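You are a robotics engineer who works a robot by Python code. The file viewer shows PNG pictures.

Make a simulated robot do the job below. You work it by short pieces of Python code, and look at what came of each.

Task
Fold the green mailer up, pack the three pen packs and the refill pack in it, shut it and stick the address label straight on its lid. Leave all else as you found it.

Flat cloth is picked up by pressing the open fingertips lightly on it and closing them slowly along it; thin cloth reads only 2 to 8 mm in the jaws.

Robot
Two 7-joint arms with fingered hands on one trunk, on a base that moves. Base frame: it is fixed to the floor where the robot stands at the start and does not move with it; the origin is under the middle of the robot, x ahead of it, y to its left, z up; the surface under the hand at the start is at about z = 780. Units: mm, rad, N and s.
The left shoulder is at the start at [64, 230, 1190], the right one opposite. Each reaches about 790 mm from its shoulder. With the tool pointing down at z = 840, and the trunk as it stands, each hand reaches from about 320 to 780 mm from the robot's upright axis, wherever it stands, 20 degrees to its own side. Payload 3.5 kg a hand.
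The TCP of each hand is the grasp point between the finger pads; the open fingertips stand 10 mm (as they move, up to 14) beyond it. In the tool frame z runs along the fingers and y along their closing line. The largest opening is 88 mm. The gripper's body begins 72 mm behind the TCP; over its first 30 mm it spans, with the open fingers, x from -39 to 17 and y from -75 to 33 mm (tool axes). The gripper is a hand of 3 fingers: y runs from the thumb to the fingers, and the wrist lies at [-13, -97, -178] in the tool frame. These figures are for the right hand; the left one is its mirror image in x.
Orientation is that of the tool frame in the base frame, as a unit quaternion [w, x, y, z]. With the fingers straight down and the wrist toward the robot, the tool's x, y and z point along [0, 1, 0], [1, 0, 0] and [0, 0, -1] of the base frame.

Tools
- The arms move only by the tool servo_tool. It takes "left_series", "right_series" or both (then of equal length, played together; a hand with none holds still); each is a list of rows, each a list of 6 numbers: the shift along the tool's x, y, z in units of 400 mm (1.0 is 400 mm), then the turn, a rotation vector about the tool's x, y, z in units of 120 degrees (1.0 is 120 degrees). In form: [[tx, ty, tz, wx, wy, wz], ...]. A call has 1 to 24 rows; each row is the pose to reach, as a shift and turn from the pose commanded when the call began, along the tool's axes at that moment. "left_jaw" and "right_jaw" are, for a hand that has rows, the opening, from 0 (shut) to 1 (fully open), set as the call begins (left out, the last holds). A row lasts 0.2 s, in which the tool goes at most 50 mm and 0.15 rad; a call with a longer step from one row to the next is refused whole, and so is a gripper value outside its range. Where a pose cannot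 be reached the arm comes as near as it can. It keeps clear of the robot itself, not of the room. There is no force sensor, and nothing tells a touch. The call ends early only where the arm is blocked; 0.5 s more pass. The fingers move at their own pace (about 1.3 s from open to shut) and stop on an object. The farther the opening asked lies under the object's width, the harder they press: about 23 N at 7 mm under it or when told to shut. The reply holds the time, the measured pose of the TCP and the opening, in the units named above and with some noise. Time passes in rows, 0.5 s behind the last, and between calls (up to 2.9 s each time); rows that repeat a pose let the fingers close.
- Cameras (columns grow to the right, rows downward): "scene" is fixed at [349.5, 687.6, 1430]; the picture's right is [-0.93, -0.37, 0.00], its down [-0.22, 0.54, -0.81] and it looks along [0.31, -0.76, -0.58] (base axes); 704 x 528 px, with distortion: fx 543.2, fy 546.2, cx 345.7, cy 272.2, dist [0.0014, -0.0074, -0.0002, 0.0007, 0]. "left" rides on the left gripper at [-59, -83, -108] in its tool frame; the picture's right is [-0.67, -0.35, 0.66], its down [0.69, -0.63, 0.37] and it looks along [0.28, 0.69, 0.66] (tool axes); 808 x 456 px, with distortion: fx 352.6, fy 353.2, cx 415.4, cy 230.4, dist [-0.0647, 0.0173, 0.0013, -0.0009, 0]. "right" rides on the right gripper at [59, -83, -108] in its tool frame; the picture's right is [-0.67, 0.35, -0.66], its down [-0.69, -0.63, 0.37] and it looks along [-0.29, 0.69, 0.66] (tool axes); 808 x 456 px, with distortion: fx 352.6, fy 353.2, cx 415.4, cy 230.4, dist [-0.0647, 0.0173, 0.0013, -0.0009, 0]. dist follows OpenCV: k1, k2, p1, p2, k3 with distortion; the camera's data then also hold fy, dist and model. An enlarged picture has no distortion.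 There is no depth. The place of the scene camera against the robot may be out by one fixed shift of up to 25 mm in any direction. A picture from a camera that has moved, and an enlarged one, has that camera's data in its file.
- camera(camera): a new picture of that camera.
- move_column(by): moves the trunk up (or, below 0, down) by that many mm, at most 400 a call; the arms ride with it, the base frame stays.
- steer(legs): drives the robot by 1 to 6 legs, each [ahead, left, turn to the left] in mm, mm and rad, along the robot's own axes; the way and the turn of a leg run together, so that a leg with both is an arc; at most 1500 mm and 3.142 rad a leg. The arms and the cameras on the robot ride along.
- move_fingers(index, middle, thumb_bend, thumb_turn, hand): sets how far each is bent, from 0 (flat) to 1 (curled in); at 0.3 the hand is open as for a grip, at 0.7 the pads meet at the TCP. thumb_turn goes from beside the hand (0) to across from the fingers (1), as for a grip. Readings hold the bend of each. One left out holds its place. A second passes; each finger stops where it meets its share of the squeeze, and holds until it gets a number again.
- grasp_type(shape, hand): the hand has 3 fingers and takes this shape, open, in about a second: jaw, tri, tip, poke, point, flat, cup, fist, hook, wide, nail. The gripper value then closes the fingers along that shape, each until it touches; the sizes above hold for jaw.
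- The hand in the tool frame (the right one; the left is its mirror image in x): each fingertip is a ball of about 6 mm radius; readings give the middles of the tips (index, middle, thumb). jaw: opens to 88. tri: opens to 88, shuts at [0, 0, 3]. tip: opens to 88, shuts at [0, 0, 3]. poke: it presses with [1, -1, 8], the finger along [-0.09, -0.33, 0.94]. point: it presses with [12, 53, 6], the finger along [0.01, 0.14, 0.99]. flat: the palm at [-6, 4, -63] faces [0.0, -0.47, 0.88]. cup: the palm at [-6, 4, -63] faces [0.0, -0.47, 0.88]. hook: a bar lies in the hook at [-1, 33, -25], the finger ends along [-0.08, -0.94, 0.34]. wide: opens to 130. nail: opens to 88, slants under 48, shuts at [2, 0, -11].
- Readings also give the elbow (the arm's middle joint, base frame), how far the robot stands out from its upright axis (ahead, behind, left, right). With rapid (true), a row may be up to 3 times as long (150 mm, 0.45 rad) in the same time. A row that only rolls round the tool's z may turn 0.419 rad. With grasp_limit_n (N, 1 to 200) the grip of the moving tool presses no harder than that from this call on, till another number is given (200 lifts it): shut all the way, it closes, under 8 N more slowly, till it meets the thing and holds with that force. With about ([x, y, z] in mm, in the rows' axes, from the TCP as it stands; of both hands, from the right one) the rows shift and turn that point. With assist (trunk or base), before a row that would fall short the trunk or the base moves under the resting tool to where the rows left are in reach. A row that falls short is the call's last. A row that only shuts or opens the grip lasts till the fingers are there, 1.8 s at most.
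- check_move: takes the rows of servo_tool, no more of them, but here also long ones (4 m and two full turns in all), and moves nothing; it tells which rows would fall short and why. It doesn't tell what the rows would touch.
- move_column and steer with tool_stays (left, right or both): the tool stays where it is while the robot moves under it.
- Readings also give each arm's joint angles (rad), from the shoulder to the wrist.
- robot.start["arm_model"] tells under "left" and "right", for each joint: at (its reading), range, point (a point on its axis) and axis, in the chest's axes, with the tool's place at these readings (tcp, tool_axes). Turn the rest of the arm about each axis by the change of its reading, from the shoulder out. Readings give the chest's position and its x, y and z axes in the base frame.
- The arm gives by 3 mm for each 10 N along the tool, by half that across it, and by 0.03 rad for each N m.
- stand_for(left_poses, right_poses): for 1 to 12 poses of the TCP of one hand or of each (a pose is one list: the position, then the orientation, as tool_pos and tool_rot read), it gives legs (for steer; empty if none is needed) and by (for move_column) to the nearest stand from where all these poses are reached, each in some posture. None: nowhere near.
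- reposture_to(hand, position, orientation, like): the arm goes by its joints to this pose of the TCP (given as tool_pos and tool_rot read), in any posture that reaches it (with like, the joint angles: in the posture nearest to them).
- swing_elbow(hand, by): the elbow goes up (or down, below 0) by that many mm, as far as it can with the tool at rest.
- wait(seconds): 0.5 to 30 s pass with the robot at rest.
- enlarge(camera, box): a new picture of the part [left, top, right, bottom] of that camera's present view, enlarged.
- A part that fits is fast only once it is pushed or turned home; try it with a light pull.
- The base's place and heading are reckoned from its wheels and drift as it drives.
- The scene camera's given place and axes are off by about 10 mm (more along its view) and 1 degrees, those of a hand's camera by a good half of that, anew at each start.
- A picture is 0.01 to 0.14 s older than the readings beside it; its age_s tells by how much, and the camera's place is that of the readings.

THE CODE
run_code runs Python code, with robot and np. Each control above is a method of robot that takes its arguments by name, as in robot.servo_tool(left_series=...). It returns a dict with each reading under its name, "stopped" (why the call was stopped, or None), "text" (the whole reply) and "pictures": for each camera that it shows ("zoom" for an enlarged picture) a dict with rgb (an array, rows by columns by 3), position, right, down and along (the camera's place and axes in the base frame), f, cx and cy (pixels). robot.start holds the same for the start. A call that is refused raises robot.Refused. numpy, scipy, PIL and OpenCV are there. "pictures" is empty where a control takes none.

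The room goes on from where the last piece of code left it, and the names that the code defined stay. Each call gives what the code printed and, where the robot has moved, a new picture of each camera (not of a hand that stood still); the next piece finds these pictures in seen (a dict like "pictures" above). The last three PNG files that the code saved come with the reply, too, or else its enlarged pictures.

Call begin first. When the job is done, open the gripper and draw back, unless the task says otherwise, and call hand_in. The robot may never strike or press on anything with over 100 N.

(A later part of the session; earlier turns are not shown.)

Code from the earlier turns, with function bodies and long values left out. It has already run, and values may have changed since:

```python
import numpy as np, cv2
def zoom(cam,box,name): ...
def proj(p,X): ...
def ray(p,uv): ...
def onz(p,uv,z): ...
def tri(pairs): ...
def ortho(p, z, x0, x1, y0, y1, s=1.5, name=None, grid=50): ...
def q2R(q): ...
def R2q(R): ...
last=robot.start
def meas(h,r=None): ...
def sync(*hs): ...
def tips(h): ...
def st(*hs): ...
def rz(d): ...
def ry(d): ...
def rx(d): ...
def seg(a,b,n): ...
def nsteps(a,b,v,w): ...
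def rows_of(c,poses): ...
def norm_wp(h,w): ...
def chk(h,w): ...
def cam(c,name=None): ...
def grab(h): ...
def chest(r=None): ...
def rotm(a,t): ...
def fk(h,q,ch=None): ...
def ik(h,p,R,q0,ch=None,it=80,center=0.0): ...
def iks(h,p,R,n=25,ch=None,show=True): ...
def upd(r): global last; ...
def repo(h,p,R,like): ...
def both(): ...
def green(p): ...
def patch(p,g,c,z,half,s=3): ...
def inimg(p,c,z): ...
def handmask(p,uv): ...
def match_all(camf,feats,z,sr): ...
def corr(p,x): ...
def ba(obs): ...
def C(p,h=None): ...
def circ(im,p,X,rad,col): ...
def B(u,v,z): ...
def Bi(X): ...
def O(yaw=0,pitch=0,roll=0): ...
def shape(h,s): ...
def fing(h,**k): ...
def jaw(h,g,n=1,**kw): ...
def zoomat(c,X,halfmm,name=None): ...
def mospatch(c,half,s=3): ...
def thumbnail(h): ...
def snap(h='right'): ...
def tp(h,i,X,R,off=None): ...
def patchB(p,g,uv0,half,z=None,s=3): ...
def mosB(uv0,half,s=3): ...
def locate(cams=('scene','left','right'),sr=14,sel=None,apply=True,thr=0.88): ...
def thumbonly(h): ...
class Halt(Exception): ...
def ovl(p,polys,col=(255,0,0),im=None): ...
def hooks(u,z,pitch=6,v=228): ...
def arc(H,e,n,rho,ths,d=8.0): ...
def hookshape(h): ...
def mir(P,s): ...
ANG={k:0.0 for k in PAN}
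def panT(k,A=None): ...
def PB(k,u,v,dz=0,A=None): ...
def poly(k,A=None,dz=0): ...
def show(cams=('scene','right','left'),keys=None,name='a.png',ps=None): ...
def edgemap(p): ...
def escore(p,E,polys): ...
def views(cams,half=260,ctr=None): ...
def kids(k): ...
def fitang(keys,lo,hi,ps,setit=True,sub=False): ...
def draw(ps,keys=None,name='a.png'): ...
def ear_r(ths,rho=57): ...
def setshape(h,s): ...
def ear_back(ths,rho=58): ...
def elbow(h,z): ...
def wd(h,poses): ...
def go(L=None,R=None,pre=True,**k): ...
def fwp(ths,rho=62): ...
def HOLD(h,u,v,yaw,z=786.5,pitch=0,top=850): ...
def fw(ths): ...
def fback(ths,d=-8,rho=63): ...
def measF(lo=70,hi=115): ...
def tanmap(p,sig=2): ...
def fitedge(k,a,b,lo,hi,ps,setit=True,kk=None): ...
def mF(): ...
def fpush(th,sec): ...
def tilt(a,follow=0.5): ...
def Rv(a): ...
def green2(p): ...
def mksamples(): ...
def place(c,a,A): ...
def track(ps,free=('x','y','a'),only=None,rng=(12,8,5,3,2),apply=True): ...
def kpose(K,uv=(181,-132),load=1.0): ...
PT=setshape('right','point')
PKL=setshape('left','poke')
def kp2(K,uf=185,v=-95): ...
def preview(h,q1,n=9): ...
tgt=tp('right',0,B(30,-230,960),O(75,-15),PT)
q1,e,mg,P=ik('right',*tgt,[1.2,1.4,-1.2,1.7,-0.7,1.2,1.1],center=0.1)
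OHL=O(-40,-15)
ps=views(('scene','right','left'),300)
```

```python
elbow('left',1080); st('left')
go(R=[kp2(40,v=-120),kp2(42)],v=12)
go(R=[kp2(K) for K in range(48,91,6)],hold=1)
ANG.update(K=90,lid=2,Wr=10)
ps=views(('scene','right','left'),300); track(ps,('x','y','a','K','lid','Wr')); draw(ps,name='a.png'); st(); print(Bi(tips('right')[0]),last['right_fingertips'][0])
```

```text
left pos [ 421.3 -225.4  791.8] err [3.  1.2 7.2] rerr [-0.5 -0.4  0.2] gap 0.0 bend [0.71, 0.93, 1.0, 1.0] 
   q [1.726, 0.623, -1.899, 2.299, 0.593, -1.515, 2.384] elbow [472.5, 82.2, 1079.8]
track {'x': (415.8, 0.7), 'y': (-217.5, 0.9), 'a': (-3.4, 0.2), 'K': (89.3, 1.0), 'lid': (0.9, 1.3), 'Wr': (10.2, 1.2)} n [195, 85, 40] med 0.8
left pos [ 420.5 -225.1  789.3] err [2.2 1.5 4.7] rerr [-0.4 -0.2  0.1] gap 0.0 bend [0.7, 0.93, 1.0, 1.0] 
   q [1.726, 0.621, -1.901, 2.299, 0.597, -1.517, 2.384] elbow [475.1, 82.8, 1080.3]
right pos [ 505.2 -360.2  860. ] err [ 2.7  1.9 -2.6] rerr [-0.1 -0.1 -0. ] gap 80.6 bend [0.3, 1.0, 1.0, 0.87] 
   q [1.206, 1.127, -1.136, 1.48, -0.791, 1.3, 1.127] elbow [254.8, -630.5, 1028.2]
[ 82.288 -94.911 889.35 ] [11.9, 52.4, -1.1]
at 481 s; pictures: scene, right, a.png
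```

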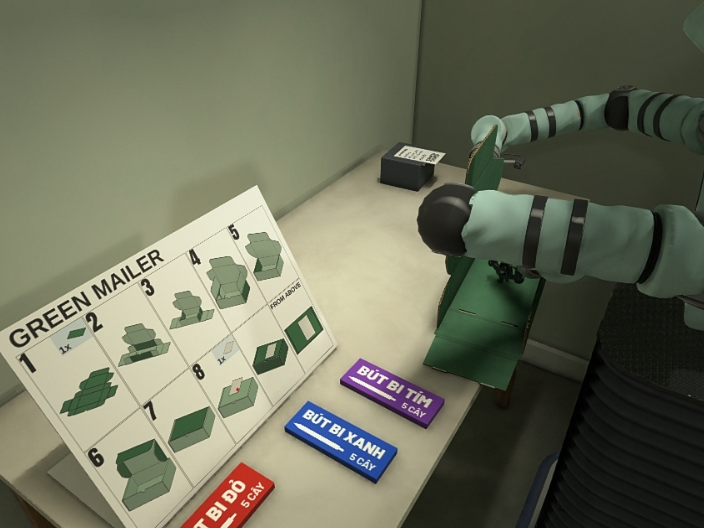

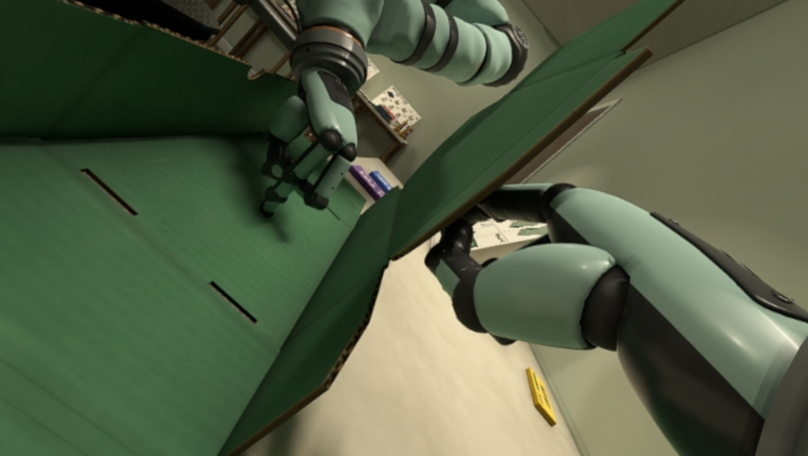

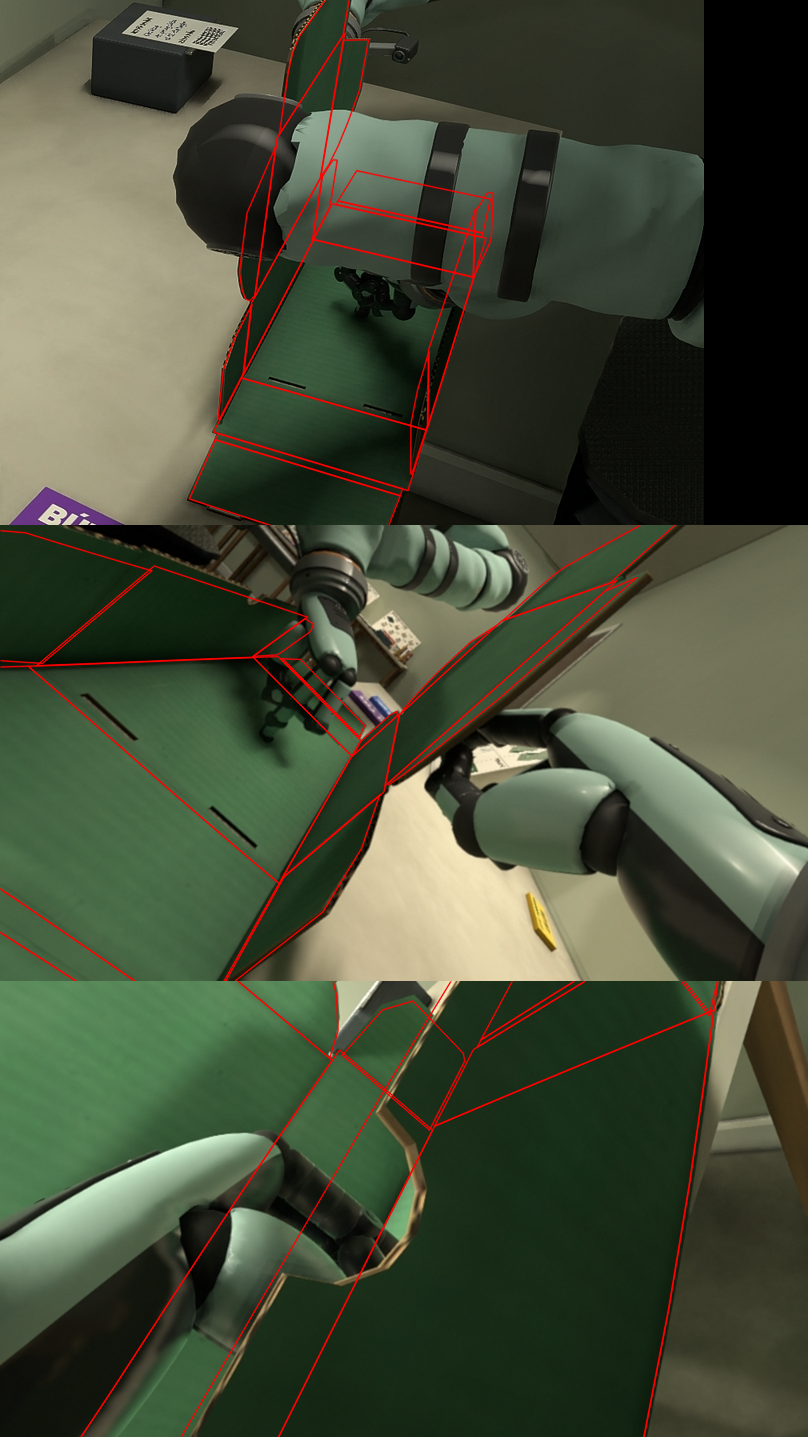

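```python
go(R=[kp2(K,uf=178) for K in (95,100,105,110,115,120,125)],hold=1)
ANG.update(K=123,lid=1,Wr=5)
ps=views(('scene','right','left'),300); track(ps,('x','y','a','K','lid','Wr')); draw(ps,name='a.png'); st(); print(Bi(tips('right')[0]),last['right_fingertips'][0])
```

```text
track {'x': (415.0, 0.5), 'y': (-216.9, 0.9), 'a': (-3.7, 0.2), 'K': (122.7, 0.8), 'lid': (2.9, 2.3), 'Wr': (-1.3, 3.8)} n [150, 80, 31] med 0.57
left pos [ 418.8 -224.8  788.7] err [0.5 1.8 4.1] rerr [-0.3 -0.2 -0.1] gap 0.0 bend [0.69, 0.93, 1.0, 1.0] 
   q [1.724, 0.621, -1.901, 2.3, 0.595, -1.518, 2.384] elbow [471.1, 82.7, 1077.3]
right pos [ 448.3 -360.   849.9] err [1.4 0.1 2.3] rerr [-0.   0.  -0.4] gap 80.6 bend [0.29, 1.0, 1.0, 0.87] 
   q [1.192, 1.264, -1.183, 1.745, -0.867, 1.169, 1.246] elbow [225.4, -652.2, 1048.4]
[ 27.077 -93.891 871.986] [8.7, 53.2, 0.4]
at 483 s; pictures: scene, right, a.png
```

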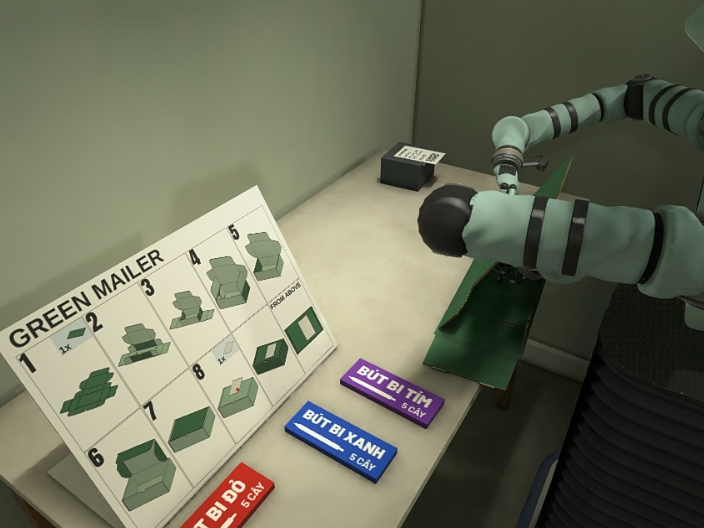

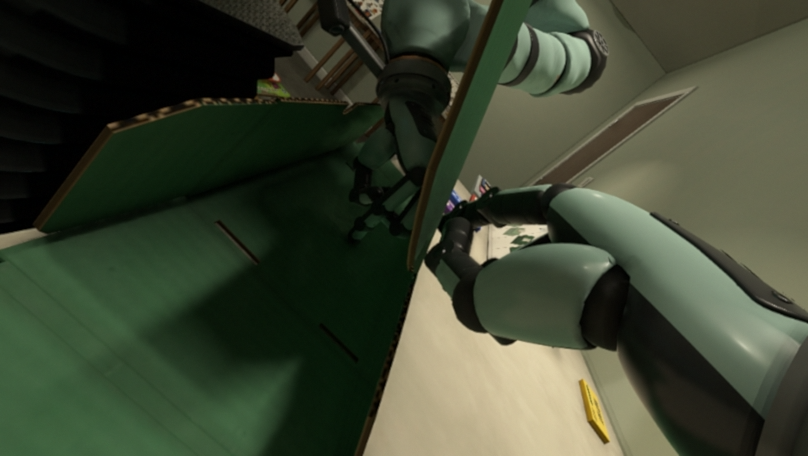

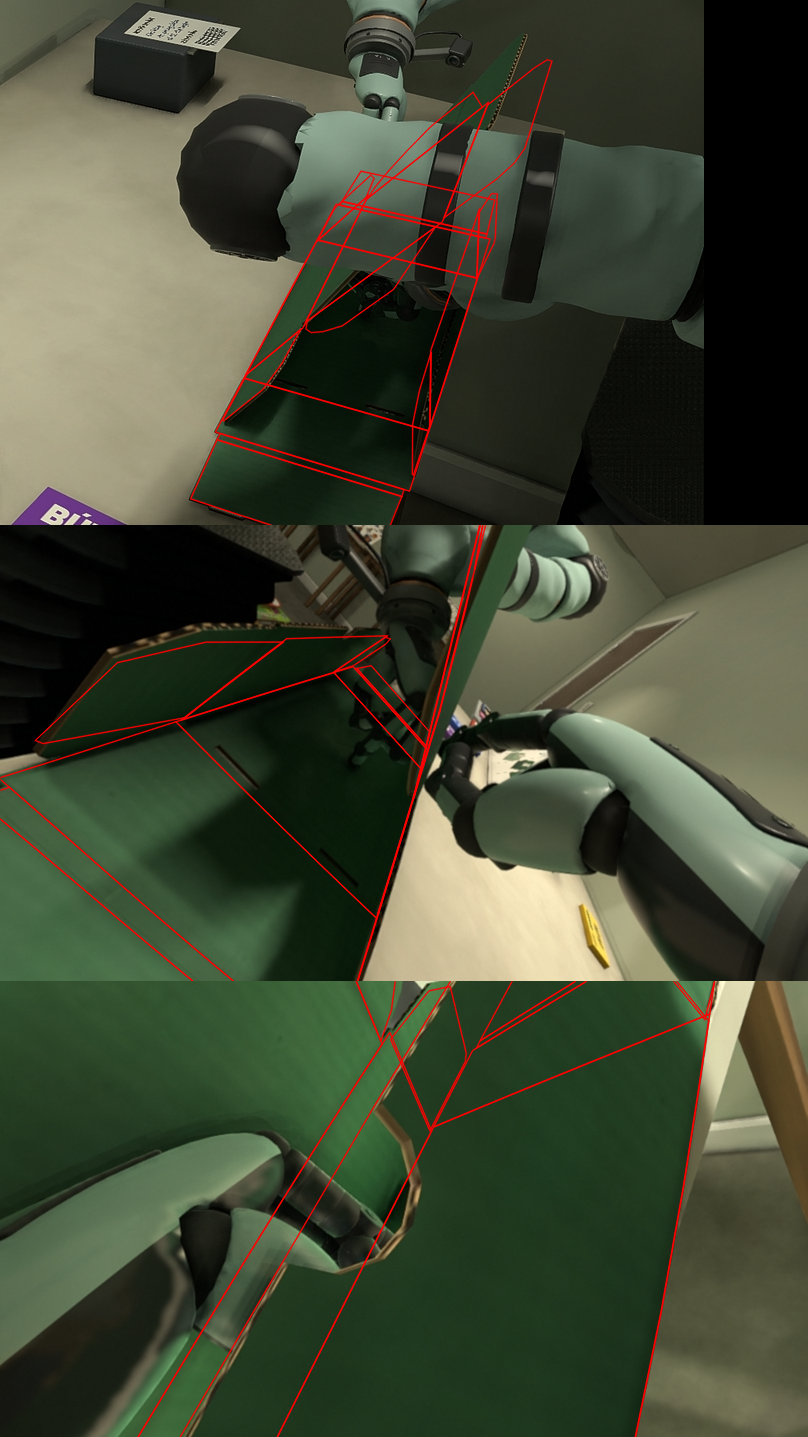

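```python
go(R=[kp2(K,uf=178) for K in (118,111,104,97,90,84,78)],hold=1)
ANG.update(K=88,lid=0,Wr=5,F=92)
ps=views(('scene','right','left'),300); track(ps,('x','y','a','K','lid','Wr')); draw(ps,name='a.png')
```

```text
track {'x': (415.4, 0.6), 'y': (-216.8, 0.8), 'a': (-3.6, 0.2), 'K': (79.5, 1.0), 'lid': (15.1, 1.6), 'Wr': (5.0, 5.1)} n [125, 101, 35] med 0.61
at 486 s; pictures: scene, right, a.png
```

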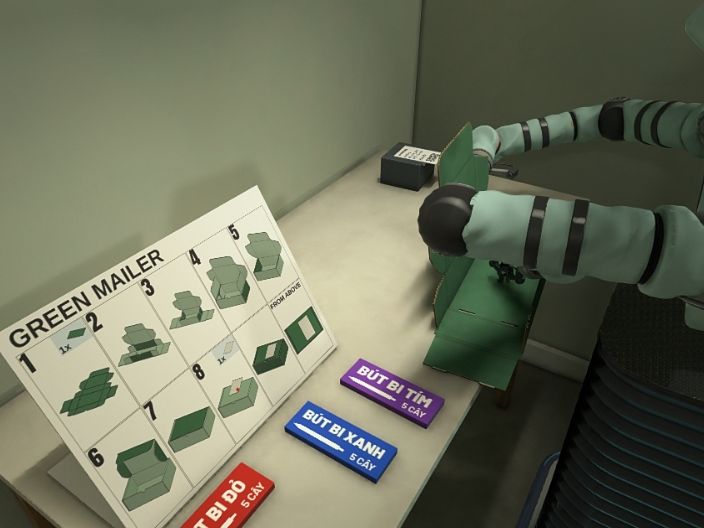

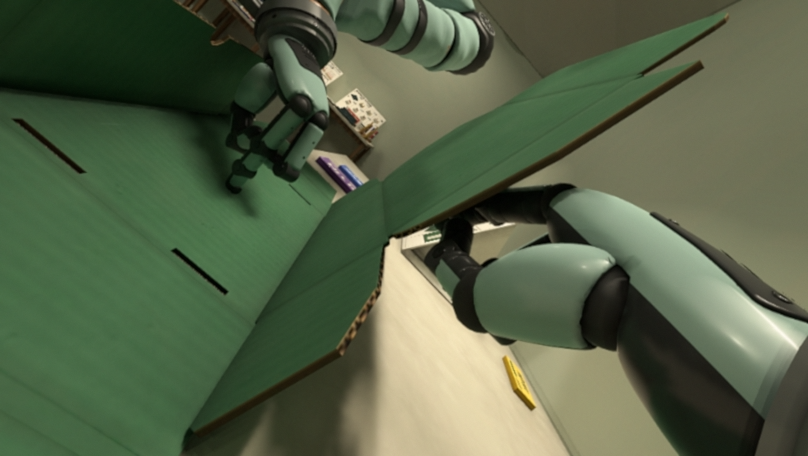

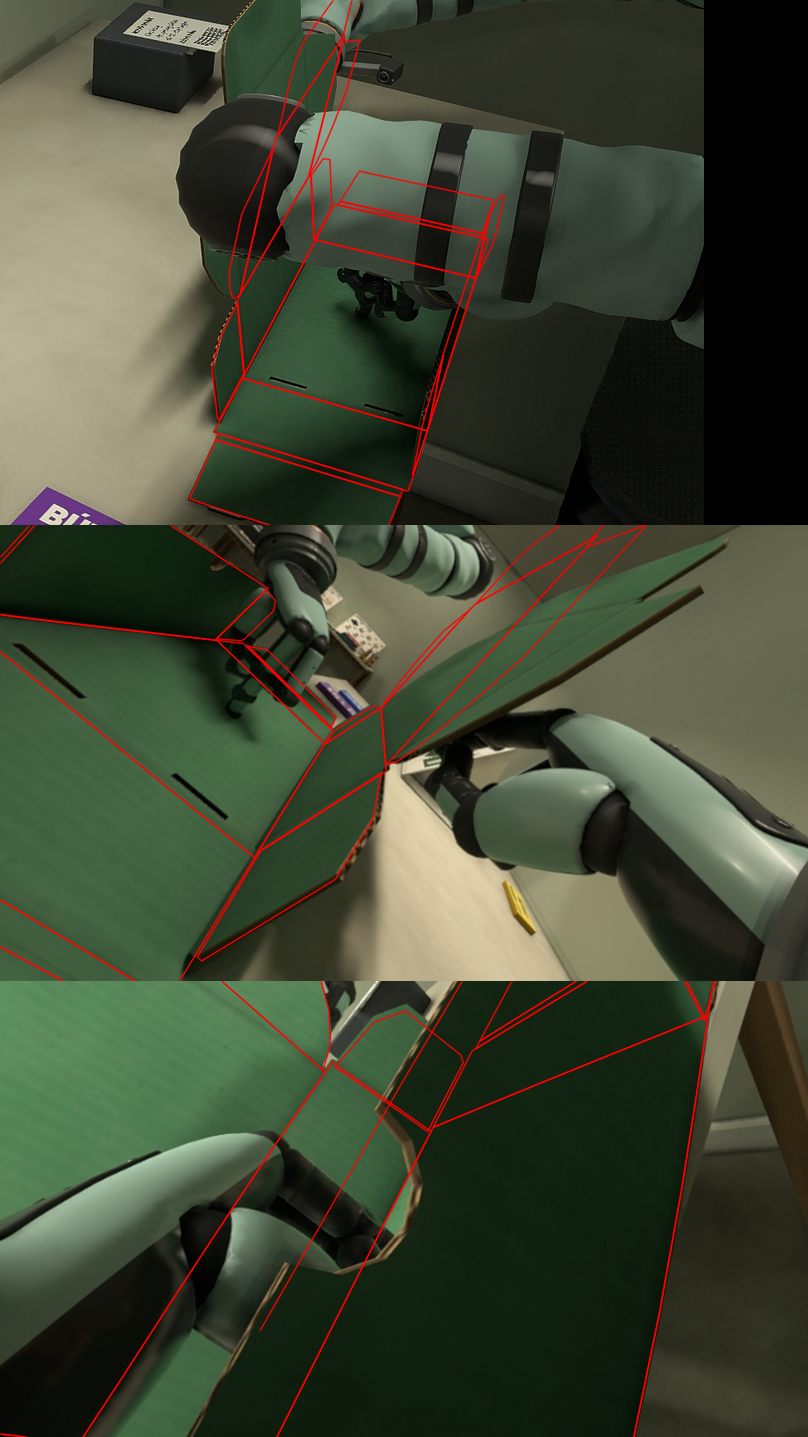

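```python
go(R=[kp2(K,uf=178) for K in (72,66,60)],hold=1)
ANG.update(K=76,lid=-2,Wr=5,F=92)
ps=views(('scene','right','left'),300); track(ps,('x','y','a','K','lid','Wr')); draw(ps[:2],name='a.png')
```

```text
track {'x': (415.3, 0.6), 'y': (-217.0, 0.9), 'a': (-3.6, 0.2), 'K': (79.4, 0.9), 'lid': (0.3, 1.2), 'Wr': (9.7, 1.4)} n [188, 62, 28] med 0.59
at 487 s; pictures: scene, right, a.png
```

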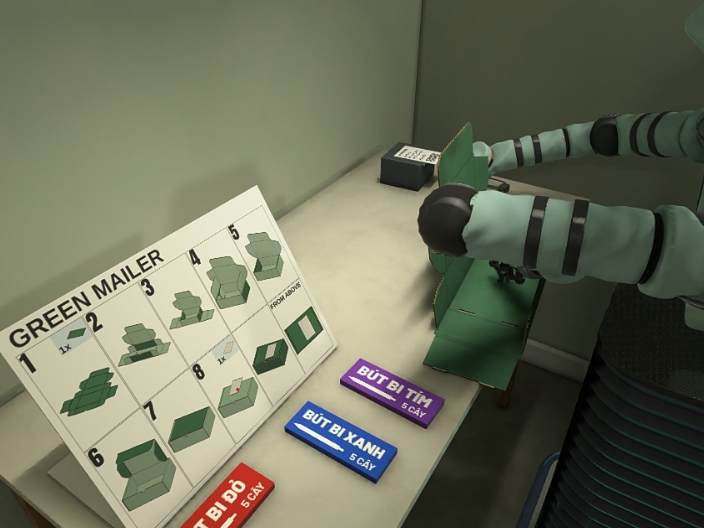

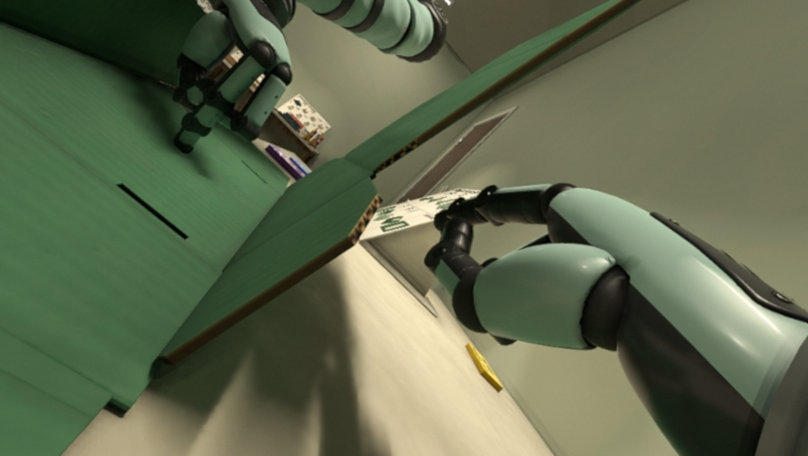

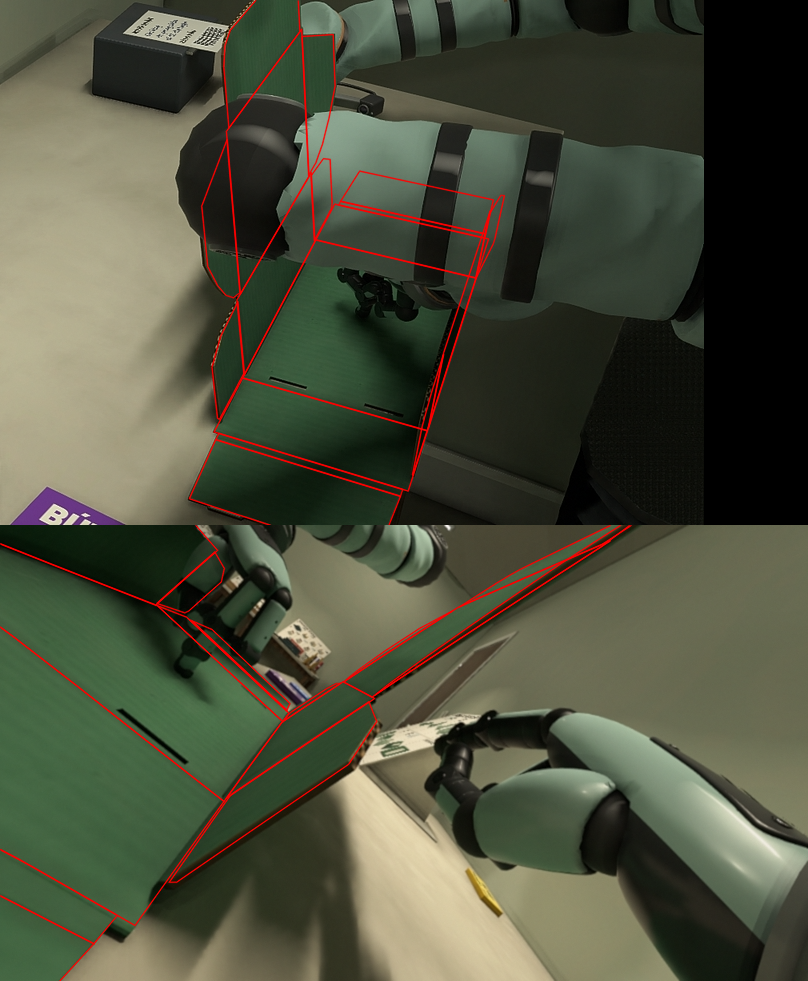

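```python
OHL=O(-22,-16)
go(L=[tp('left',0,B(2,-10,800),O(-40,-15),PKL)],v=6)
go(L=[tp('left',0,B(-8,55,800),OHL,PKL)],v=15)
go(L=[tp('left',0,B(-8,55,782.5),OHL,PKL)],v=4,hold=1); st('left'); print(Bi(tips('left')))
def kp3(K,uf=168,v=-88):
    A={**ANG,'K':K,'lid':0}
    yaw=np.interp(K,[50,90,120],[84,95,98]); pitch=np.interp(K,[60,110],[-45,-25])
    return tp('right',0,B(*PB('lid',uf,v,-8.5,A)),Rv(-np.interp(K,[95,135],[0,12]))*O(yaw,pitch),PT)
go(R=[kp3(K) for K in range(66,127,6)]+[kp3(131),kp3(135),kp3(139)],hold=1)
ANG.update(K=135,lid=-3,Wr=3)
ps=views(('scene','right','left'),300); track(ps,('x','y','a','K','lid')); draw(ps,name='a.png'); st(); print(Bi(tips('right')[0]),last['right_fingertips'][0])
```

```text
left pos [ 412.  -157.7  790.5] err [0.3 1.7 6.4] rerr [-0.2 -0.5  0.2] gap 0.0 bend [0.71, 0.93, 1.0, 1.0] 
   q [1.454, 0.703, -1.77, 2.463, 0.796, -2.096, 2.639] elbow [459.9, 133.5, 1012.1]
[[ -6.143  56.157 787.617]
 [-17.063  71.783 827.025]
 [-20.753  58.402 821.835]]
track {'x': (410.8, 0.5), 'y': (-217.0, 0.8), 'a': (-6.1, 0.1), 'K': (127.7, 1.5), 'lid': (3.3, 2.7)} n [156, 93, 5] med 0.64
left pos [ 410.8 -159.   791. ] err [-0.9  0.4  6.9] rerr [-0.3 -1.1  0.2] gap 0.0 bend [0.71, 0.93, 1.0, 1.0] 
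   q [1.45, 0.7, -1.772, 2.464, 0.791, -2.11, 2.646] elbow [458.5, 132.3, 1007.6]
right pos [ 433.4 -353.9  825.8] err [ 3.8 -2.1  2.8] rerr [ 0.7  0.2 -0.4] gap 0.0 bend [0.24, 1.0, 1.0, 0.87] 
   q [1.182, 1.192, -1.237, 1.663, -0.852, 1.265, 1.304] elbow [238.5, -642.2, 1031.1]
[ 25.252 -84.728 855.386] [8.8, 57.7, -2.0]
at 495 s; pictures: scene, right, left, a.png
```

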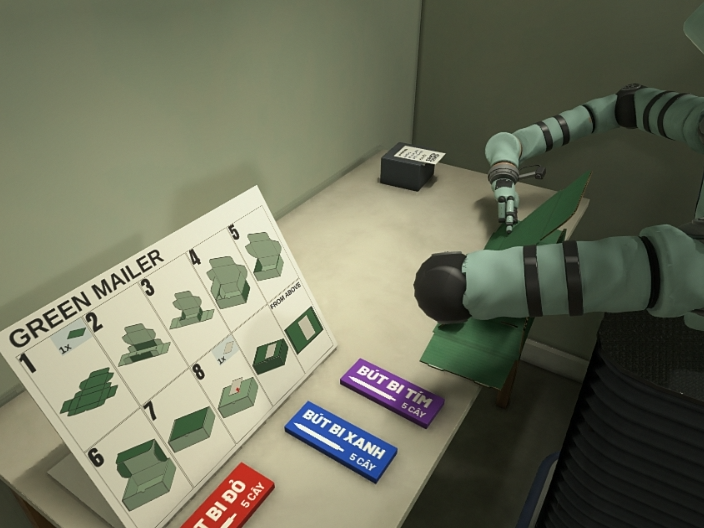

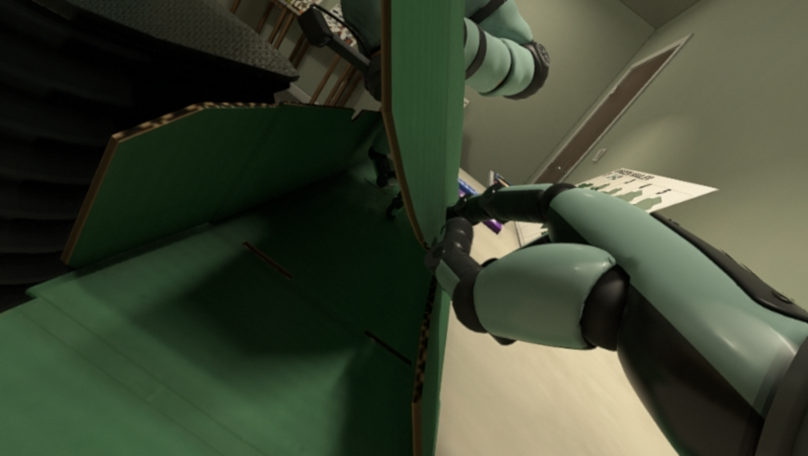

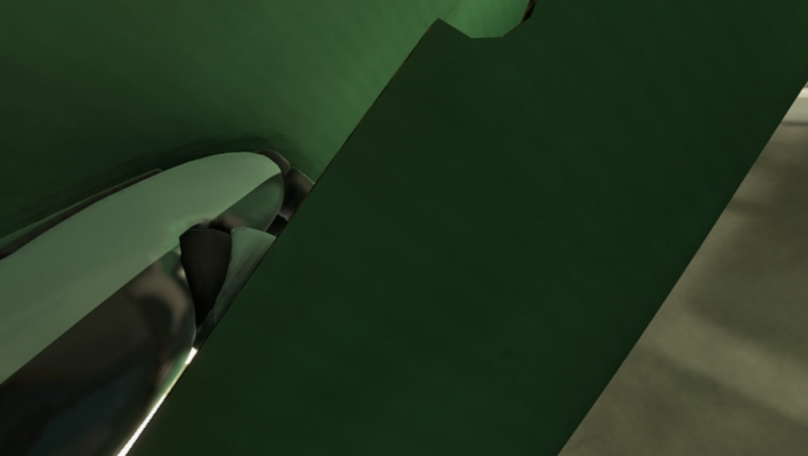

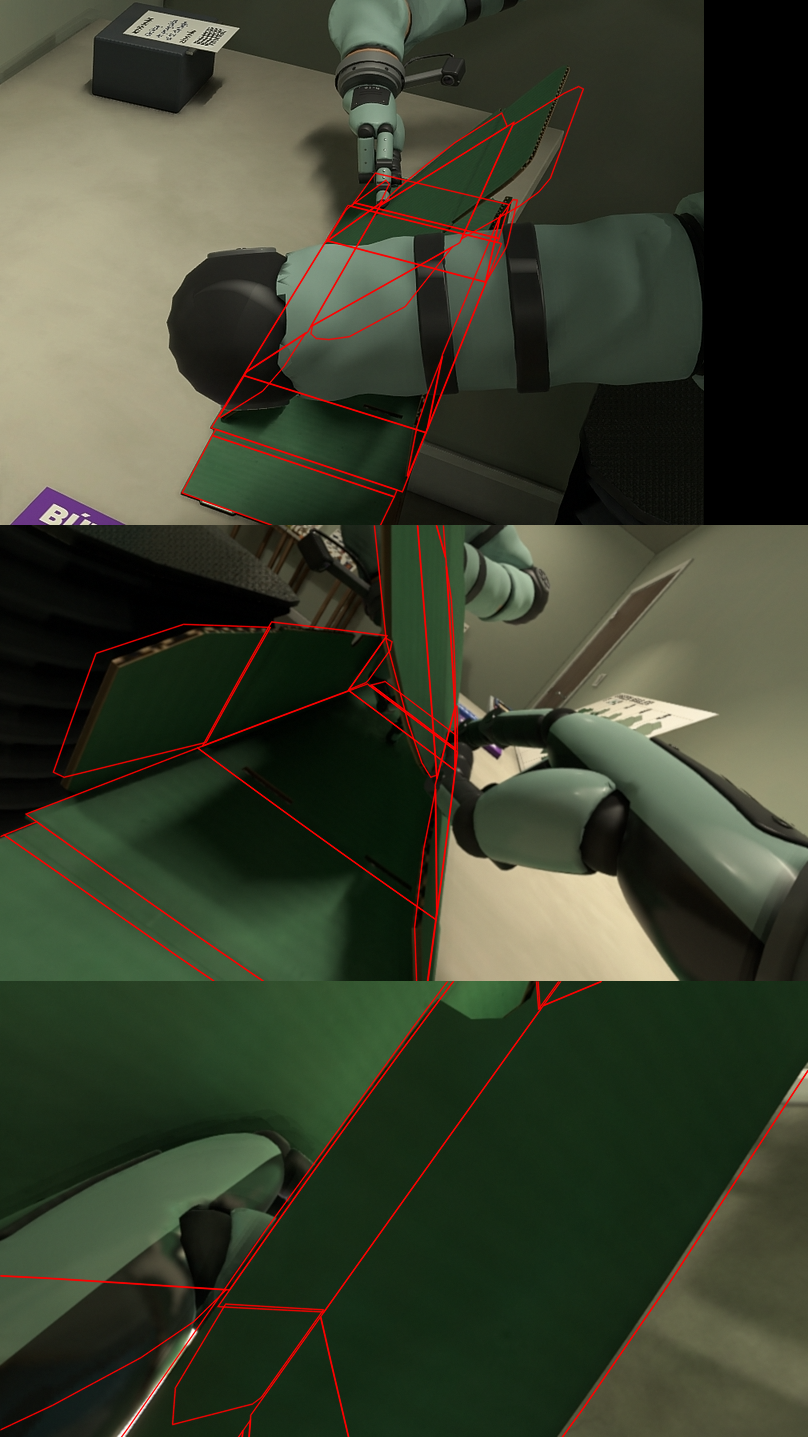

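```python
upd(robot.wait(seconds=6))
go(R=[kp3(K) for K in (128,121,114,107,100,93,86,79,72)],hold=1)
ANG.update(K=85,lid=0,Wr=5,F=92)
ps=views(('scene','right','left'),300); track(ps,('x','y','a','K','lid','Wr')); draw(ps[:2],name='a.png')
```

```text
track {'x': (410.5, 0.5), 'y': (-217.2, 0.8), 'a': (-9.3, 0.2), 'K': (83.4, 1.9), 'lid': (-532.5, 25.3), 'Wr': (-6.1, 28.2)} n [163, 57, 13] med 0.64
at 504 s; pictures: scene, right, a.png
```

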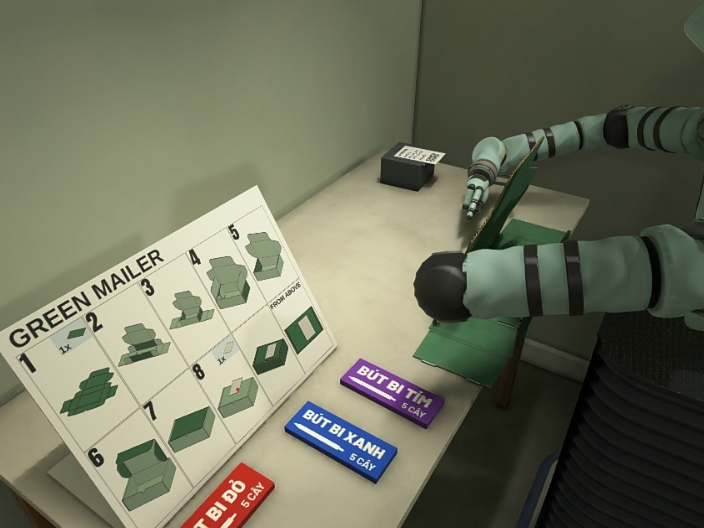

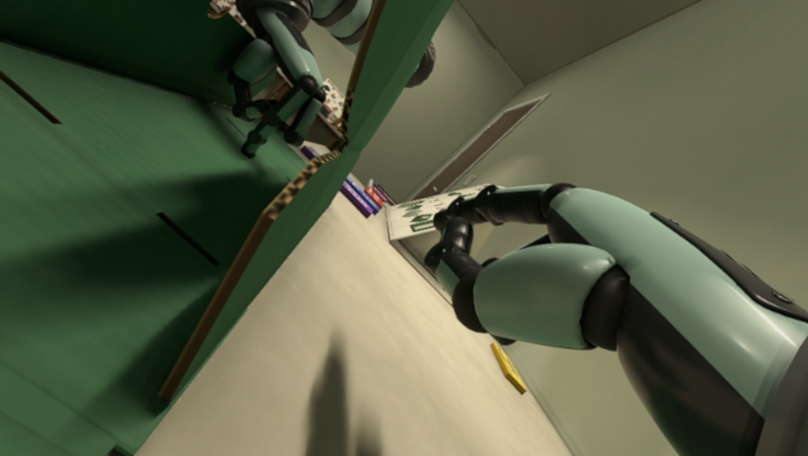

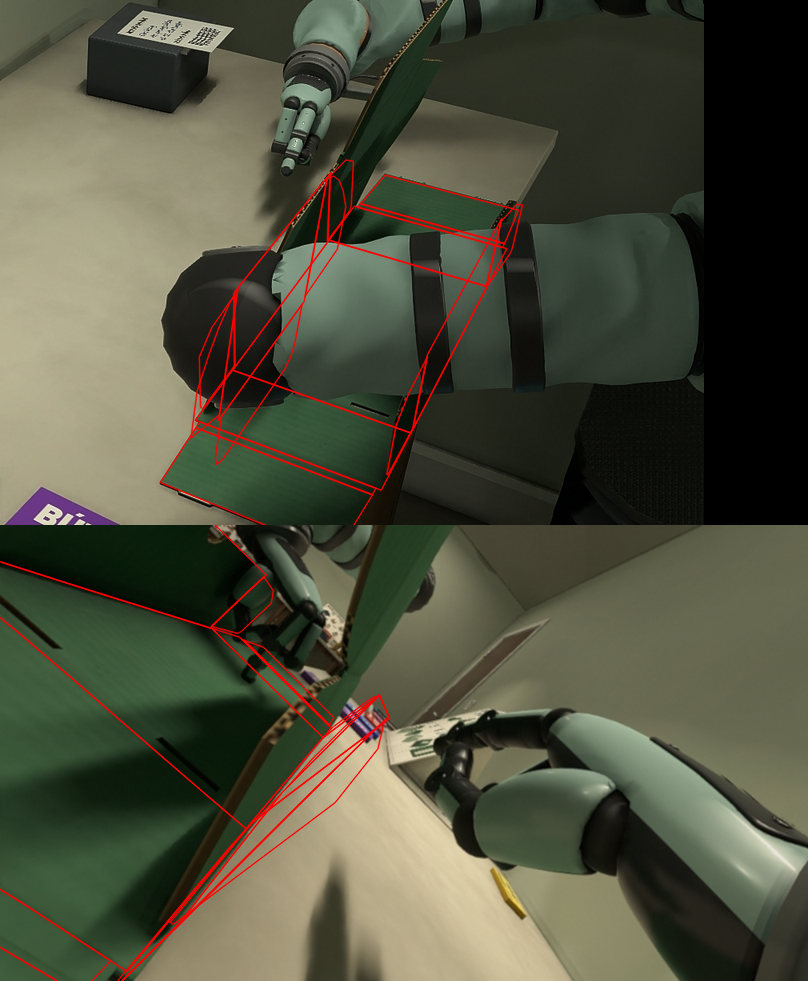

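```python
ANG.update(K=105,lid=0,Wr=5,F=92)
fitang('K',90,120,ps[:2],sub=True)
track(ps,('x','y','a','K','lid')); draw(ps[:2],name='a.png')
```

```text
K 104.0 per view [105. 104.] [ 74. 151.]
track {'x': (410.8, 0.6), 'y': (-217.3, 0.9), 'a': (-9.1, 0.2), 'K': (105.3, 1.2), 'lid': (1.6, 2.1)} n [190, 91, 14] med 0.64
at 504 s; pictures: a.png
```

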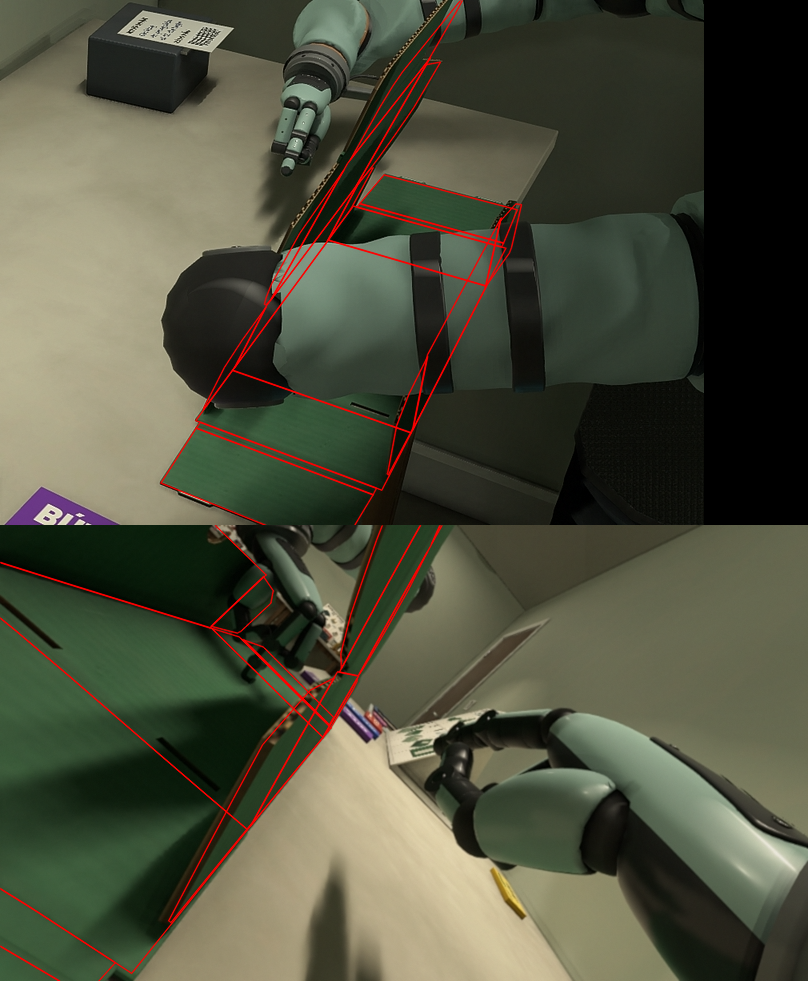

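```python
def kin(K,uf=168,v=-88):
    return tp('right',0,B(*PB('lid',uf,v,9.0,{**ANG,'K':K,'lid':0})),O(72,-32),PT)
go(R=[tp('right',0,B(100,-215,880),O(85,-35),PT),tp('right',0,B(15,-215,875),O(72,-32),PT),kin(116,v=-150),kin(112)])
go(R=[kin(K) for K in (106,100,94,88,82,76,72)],hold=1); upd(robot.wait(seconds=2))
go(R=[kin(K) for K in (78,84,90,96,102,108)],hold=1)
ANG.update(K=90,lid=0)
ps=views(('scene','right','left'),300); fitang('K',78,106,ps[:2],sub=True); track(ps,('x','y','a','K','lid')); draw(ps[:2],name='a.png')
```

```text
K 82.0 per view [82. 82.] [ 78. 151.]
track {'x': (414.3, 0.6), 'y': (-220.3, 0.7), 'a': (-7.8, 0.1), 'K': (82.1, 0.8), 'lid': (0.6, 1.1)} n [239, 163, 13] med 0.7
at 512 s; pictures: scene, right, a.png
```

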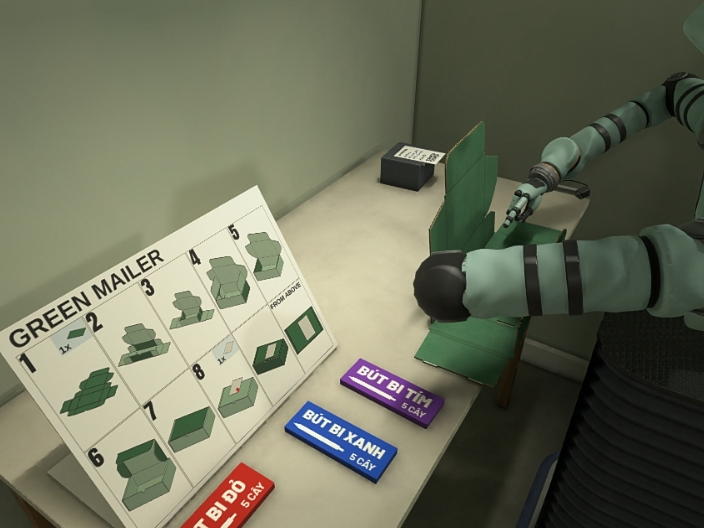

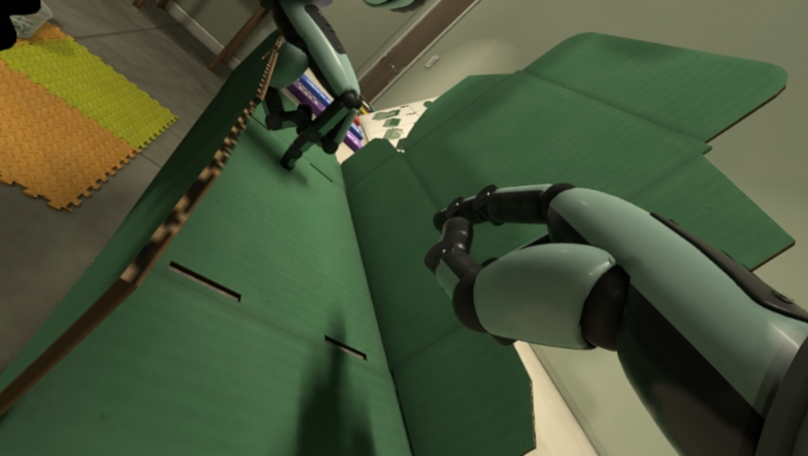

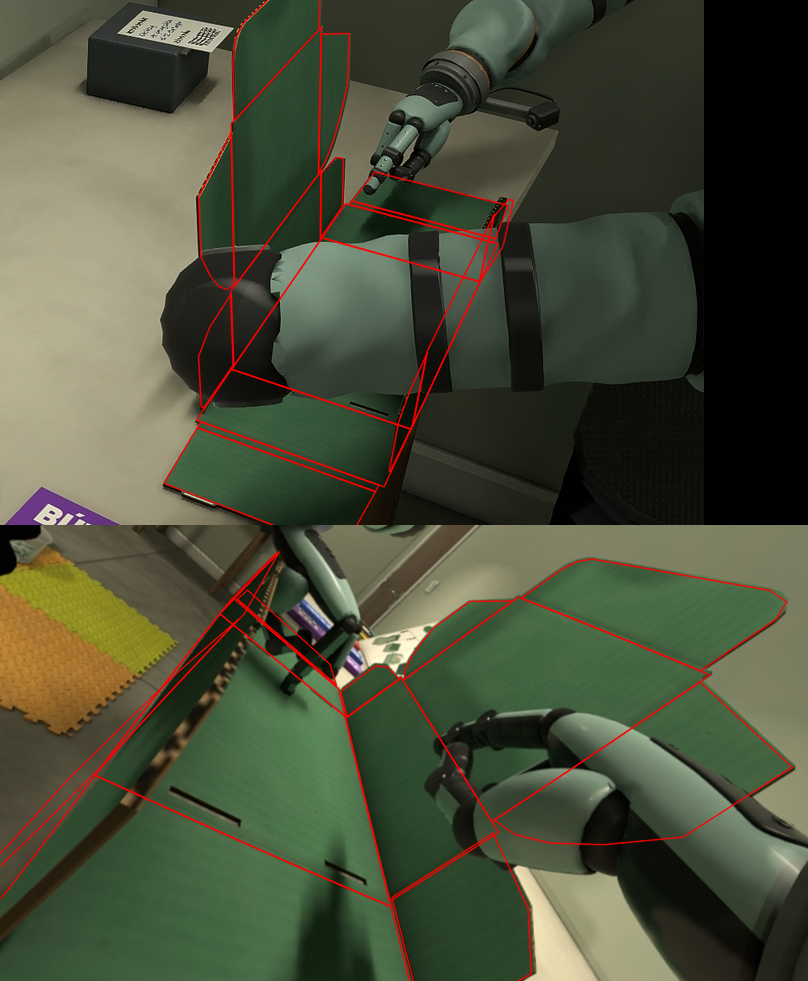

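```python
go(L=[tp('left',0,B(-4,55,800),OHL,PKL)],v=6)
go(L=(B(5,45,850),O(-45,0)),R=tp('right',0,B(0,-150,900),O(85,-20),PT),v=20)
upd(robot.move_column(by=40)); sync()
shape('left','jaw'); upd(robot.wait(seconds=0.5))
elbow('left',1060); sync('left')
HOLD('left',5,45,-50,z=788.5,top=830)
ANG['F']=100
ps=views(('scene','right','left'),300); print(fitedge('F',(-149.3,-110),(-149.3,110),80,115,ps[1:])); track(ps,('x','y','a','K'))
def fin(th,v=-65,d=8.5,rho=66): return tp('right',0,B(*PB('F',-75-rho,v,d,{**ANG,'F':th})),O(98,-15),PT)
go(R=[tp('right',0,B(-35,-65,885),O(98,-15),PT),fin(114)])
go(R=[fin(t) for t in (106,98,90,82,75,70)],hold=1); upd(robot.wait(seconds=2))
go(R=[fin(t) for t in (78,86,94,102,110)],hold=1)
ps=views(('scene','right','left'),300); print(fitedge('F',(-149.3,-110),(-149.3,110),70,115,ps[1:])); track(ps,('x','y','a','K')); draw(ps,name='a.png'); st()
```

```text
[(95.25, 37.6), (94.5, 21.2)]
track {'x': (414.1, 0.4), 'y': (-219.1, 0.6), 'a': (-7.7, 0.1), 'K': (82.2, 0.2)} n [230, 203, 24] med 0.7
[(84.25, 62.2), (84.5, 18.8)]
track {'x': (414.2, 0.5), 'y': (-218.8, 0.7), 'a': (-7.7, 0.1), 'K': (82.3, 0.2)} n [229, 116, 19] med 0.58
left pos [ 422.9 -175.1  792.8] err [-2.5  1.3  4.3] rerr [-0.7 -0.4  0.1] gap 86.7 bend [0.32, 0.3, 0.3, 0.97] 
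   q [1.056, 0.813, -1.285, 2.176, 0.897, -1.237, 1.203] elbow [400.6, 200.8, 997.9]
right pos [ 373.5 -328.7  825. ] err [ 0.8 -0.5 -1.4] rerr [-0.1 -0.3 -0.1] gap 0.0 bend [0.29, 1.0, 1.0, 0.87] 
   q [1.007, 1.258, -1.218, 2.033, -1.206, 0.822, 1.672] elbow [189.8, -655.9, 1070.3]
at 529 s; pictures: scene, right, left, a.png
```

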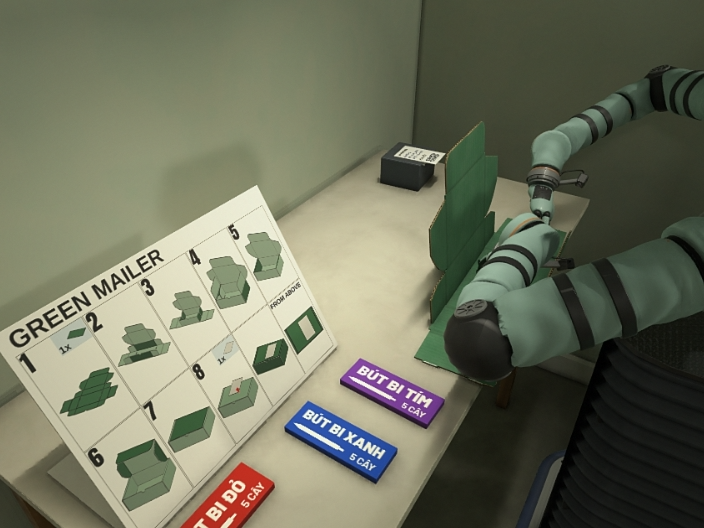

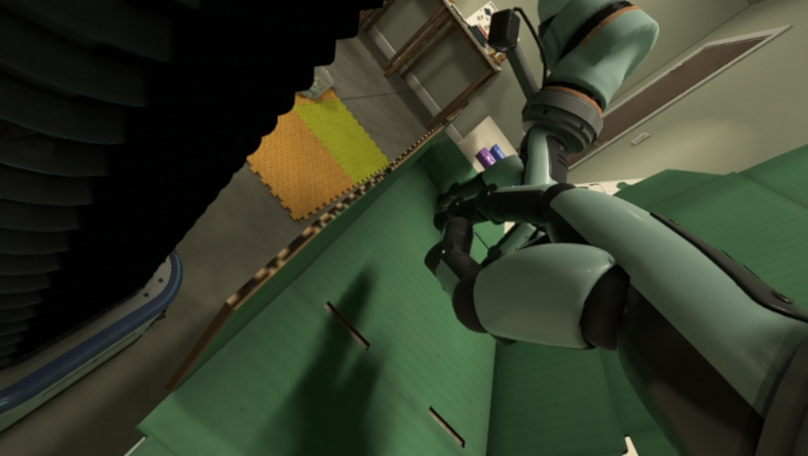

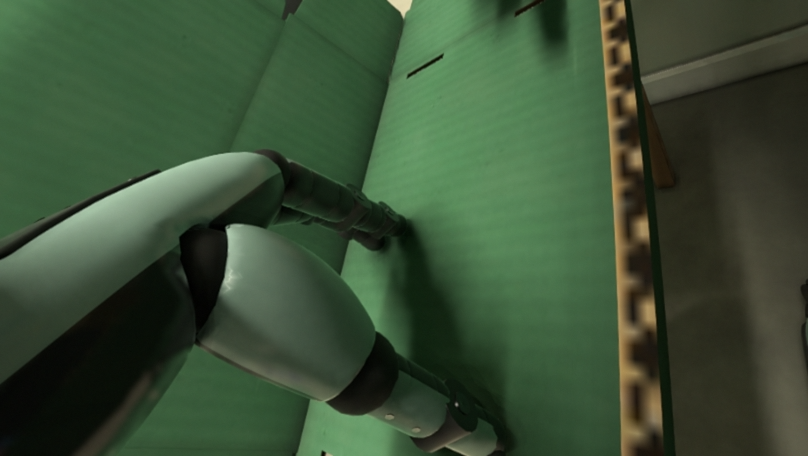

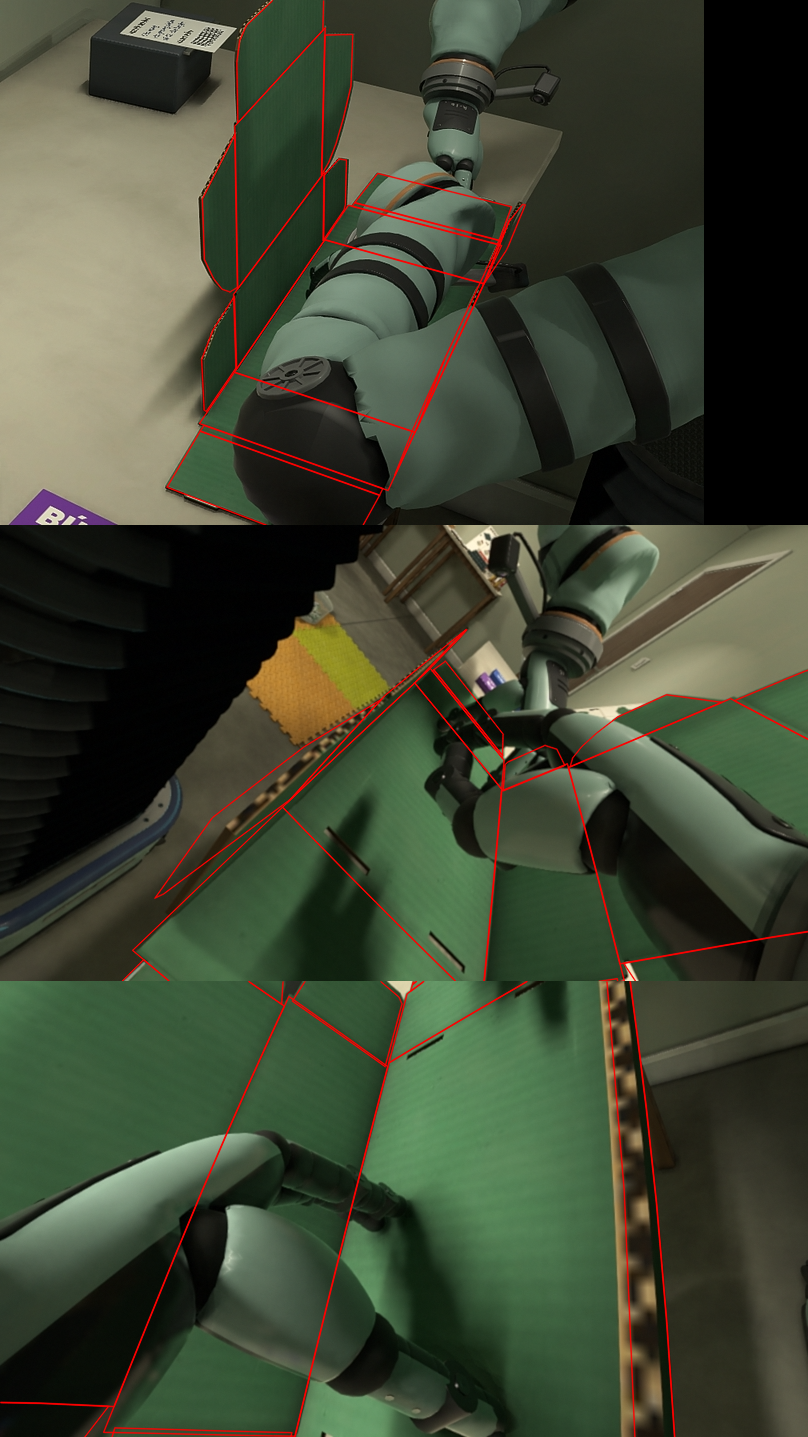

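```python
def earpose(h,key,phi,wall,d=-8.5,rho=53,hgt=25,PTh=None):
    s=-1 if h=='right' else 1; front=key[0]=='F'
    A={**ANG,key:phi,key[0]:wall}
    X=PB(key,(-1 if front else 1)*(75+hgt),s*(112+rho),d,A)
    yaw=np.interp(phi,[0,60,120],[70,80,100] if front else [100,92,78])
    return tp(h,0,B(*X),O(-s*yaw,-22),PT if h=='right' else PTL)
go(R=[tp('right',0,B(-45,-110,885),O(90,-20),PT),tp('right',0,B(-115,-165,880),O(70,-22),PT),earpose('right','Fer',-22,85)])
go(R=[earpose('right','Fer',a,88) for a in range(-8,123,10)],hold=1)
ANG.update(Fer=122,F=88)
ps=views(('scene','right','left'),300); print(fitedge('F',(-149.3,-110),(-149.3,110),70,115,ps[1:])); draw(ps,['F','Fer','base'],name='a.png')
upd(robot.wait(seconds=8))
go(R=[earpose('right','Fer',a,88) for a in range(112,55,-10)],hold=1)
ps=views(('scene','right','left'),300); print(fitedge('F',(-149.3,-110),(-149.3,110),70,115,ps[1:])); fitang('Fer',65,120,ps); draw(ps,['F','Fer','base'],name='b.png')
```

```text
[(70.0, 27.6), (90.75, 21.5)]
[(78.5, 3.2), (90.25, 21.5)]
Fer 95.0 per view [111.  94.  95.] [3. 7. 7.]
at 544 s; pictures: scene, right, a.png, b.png
```

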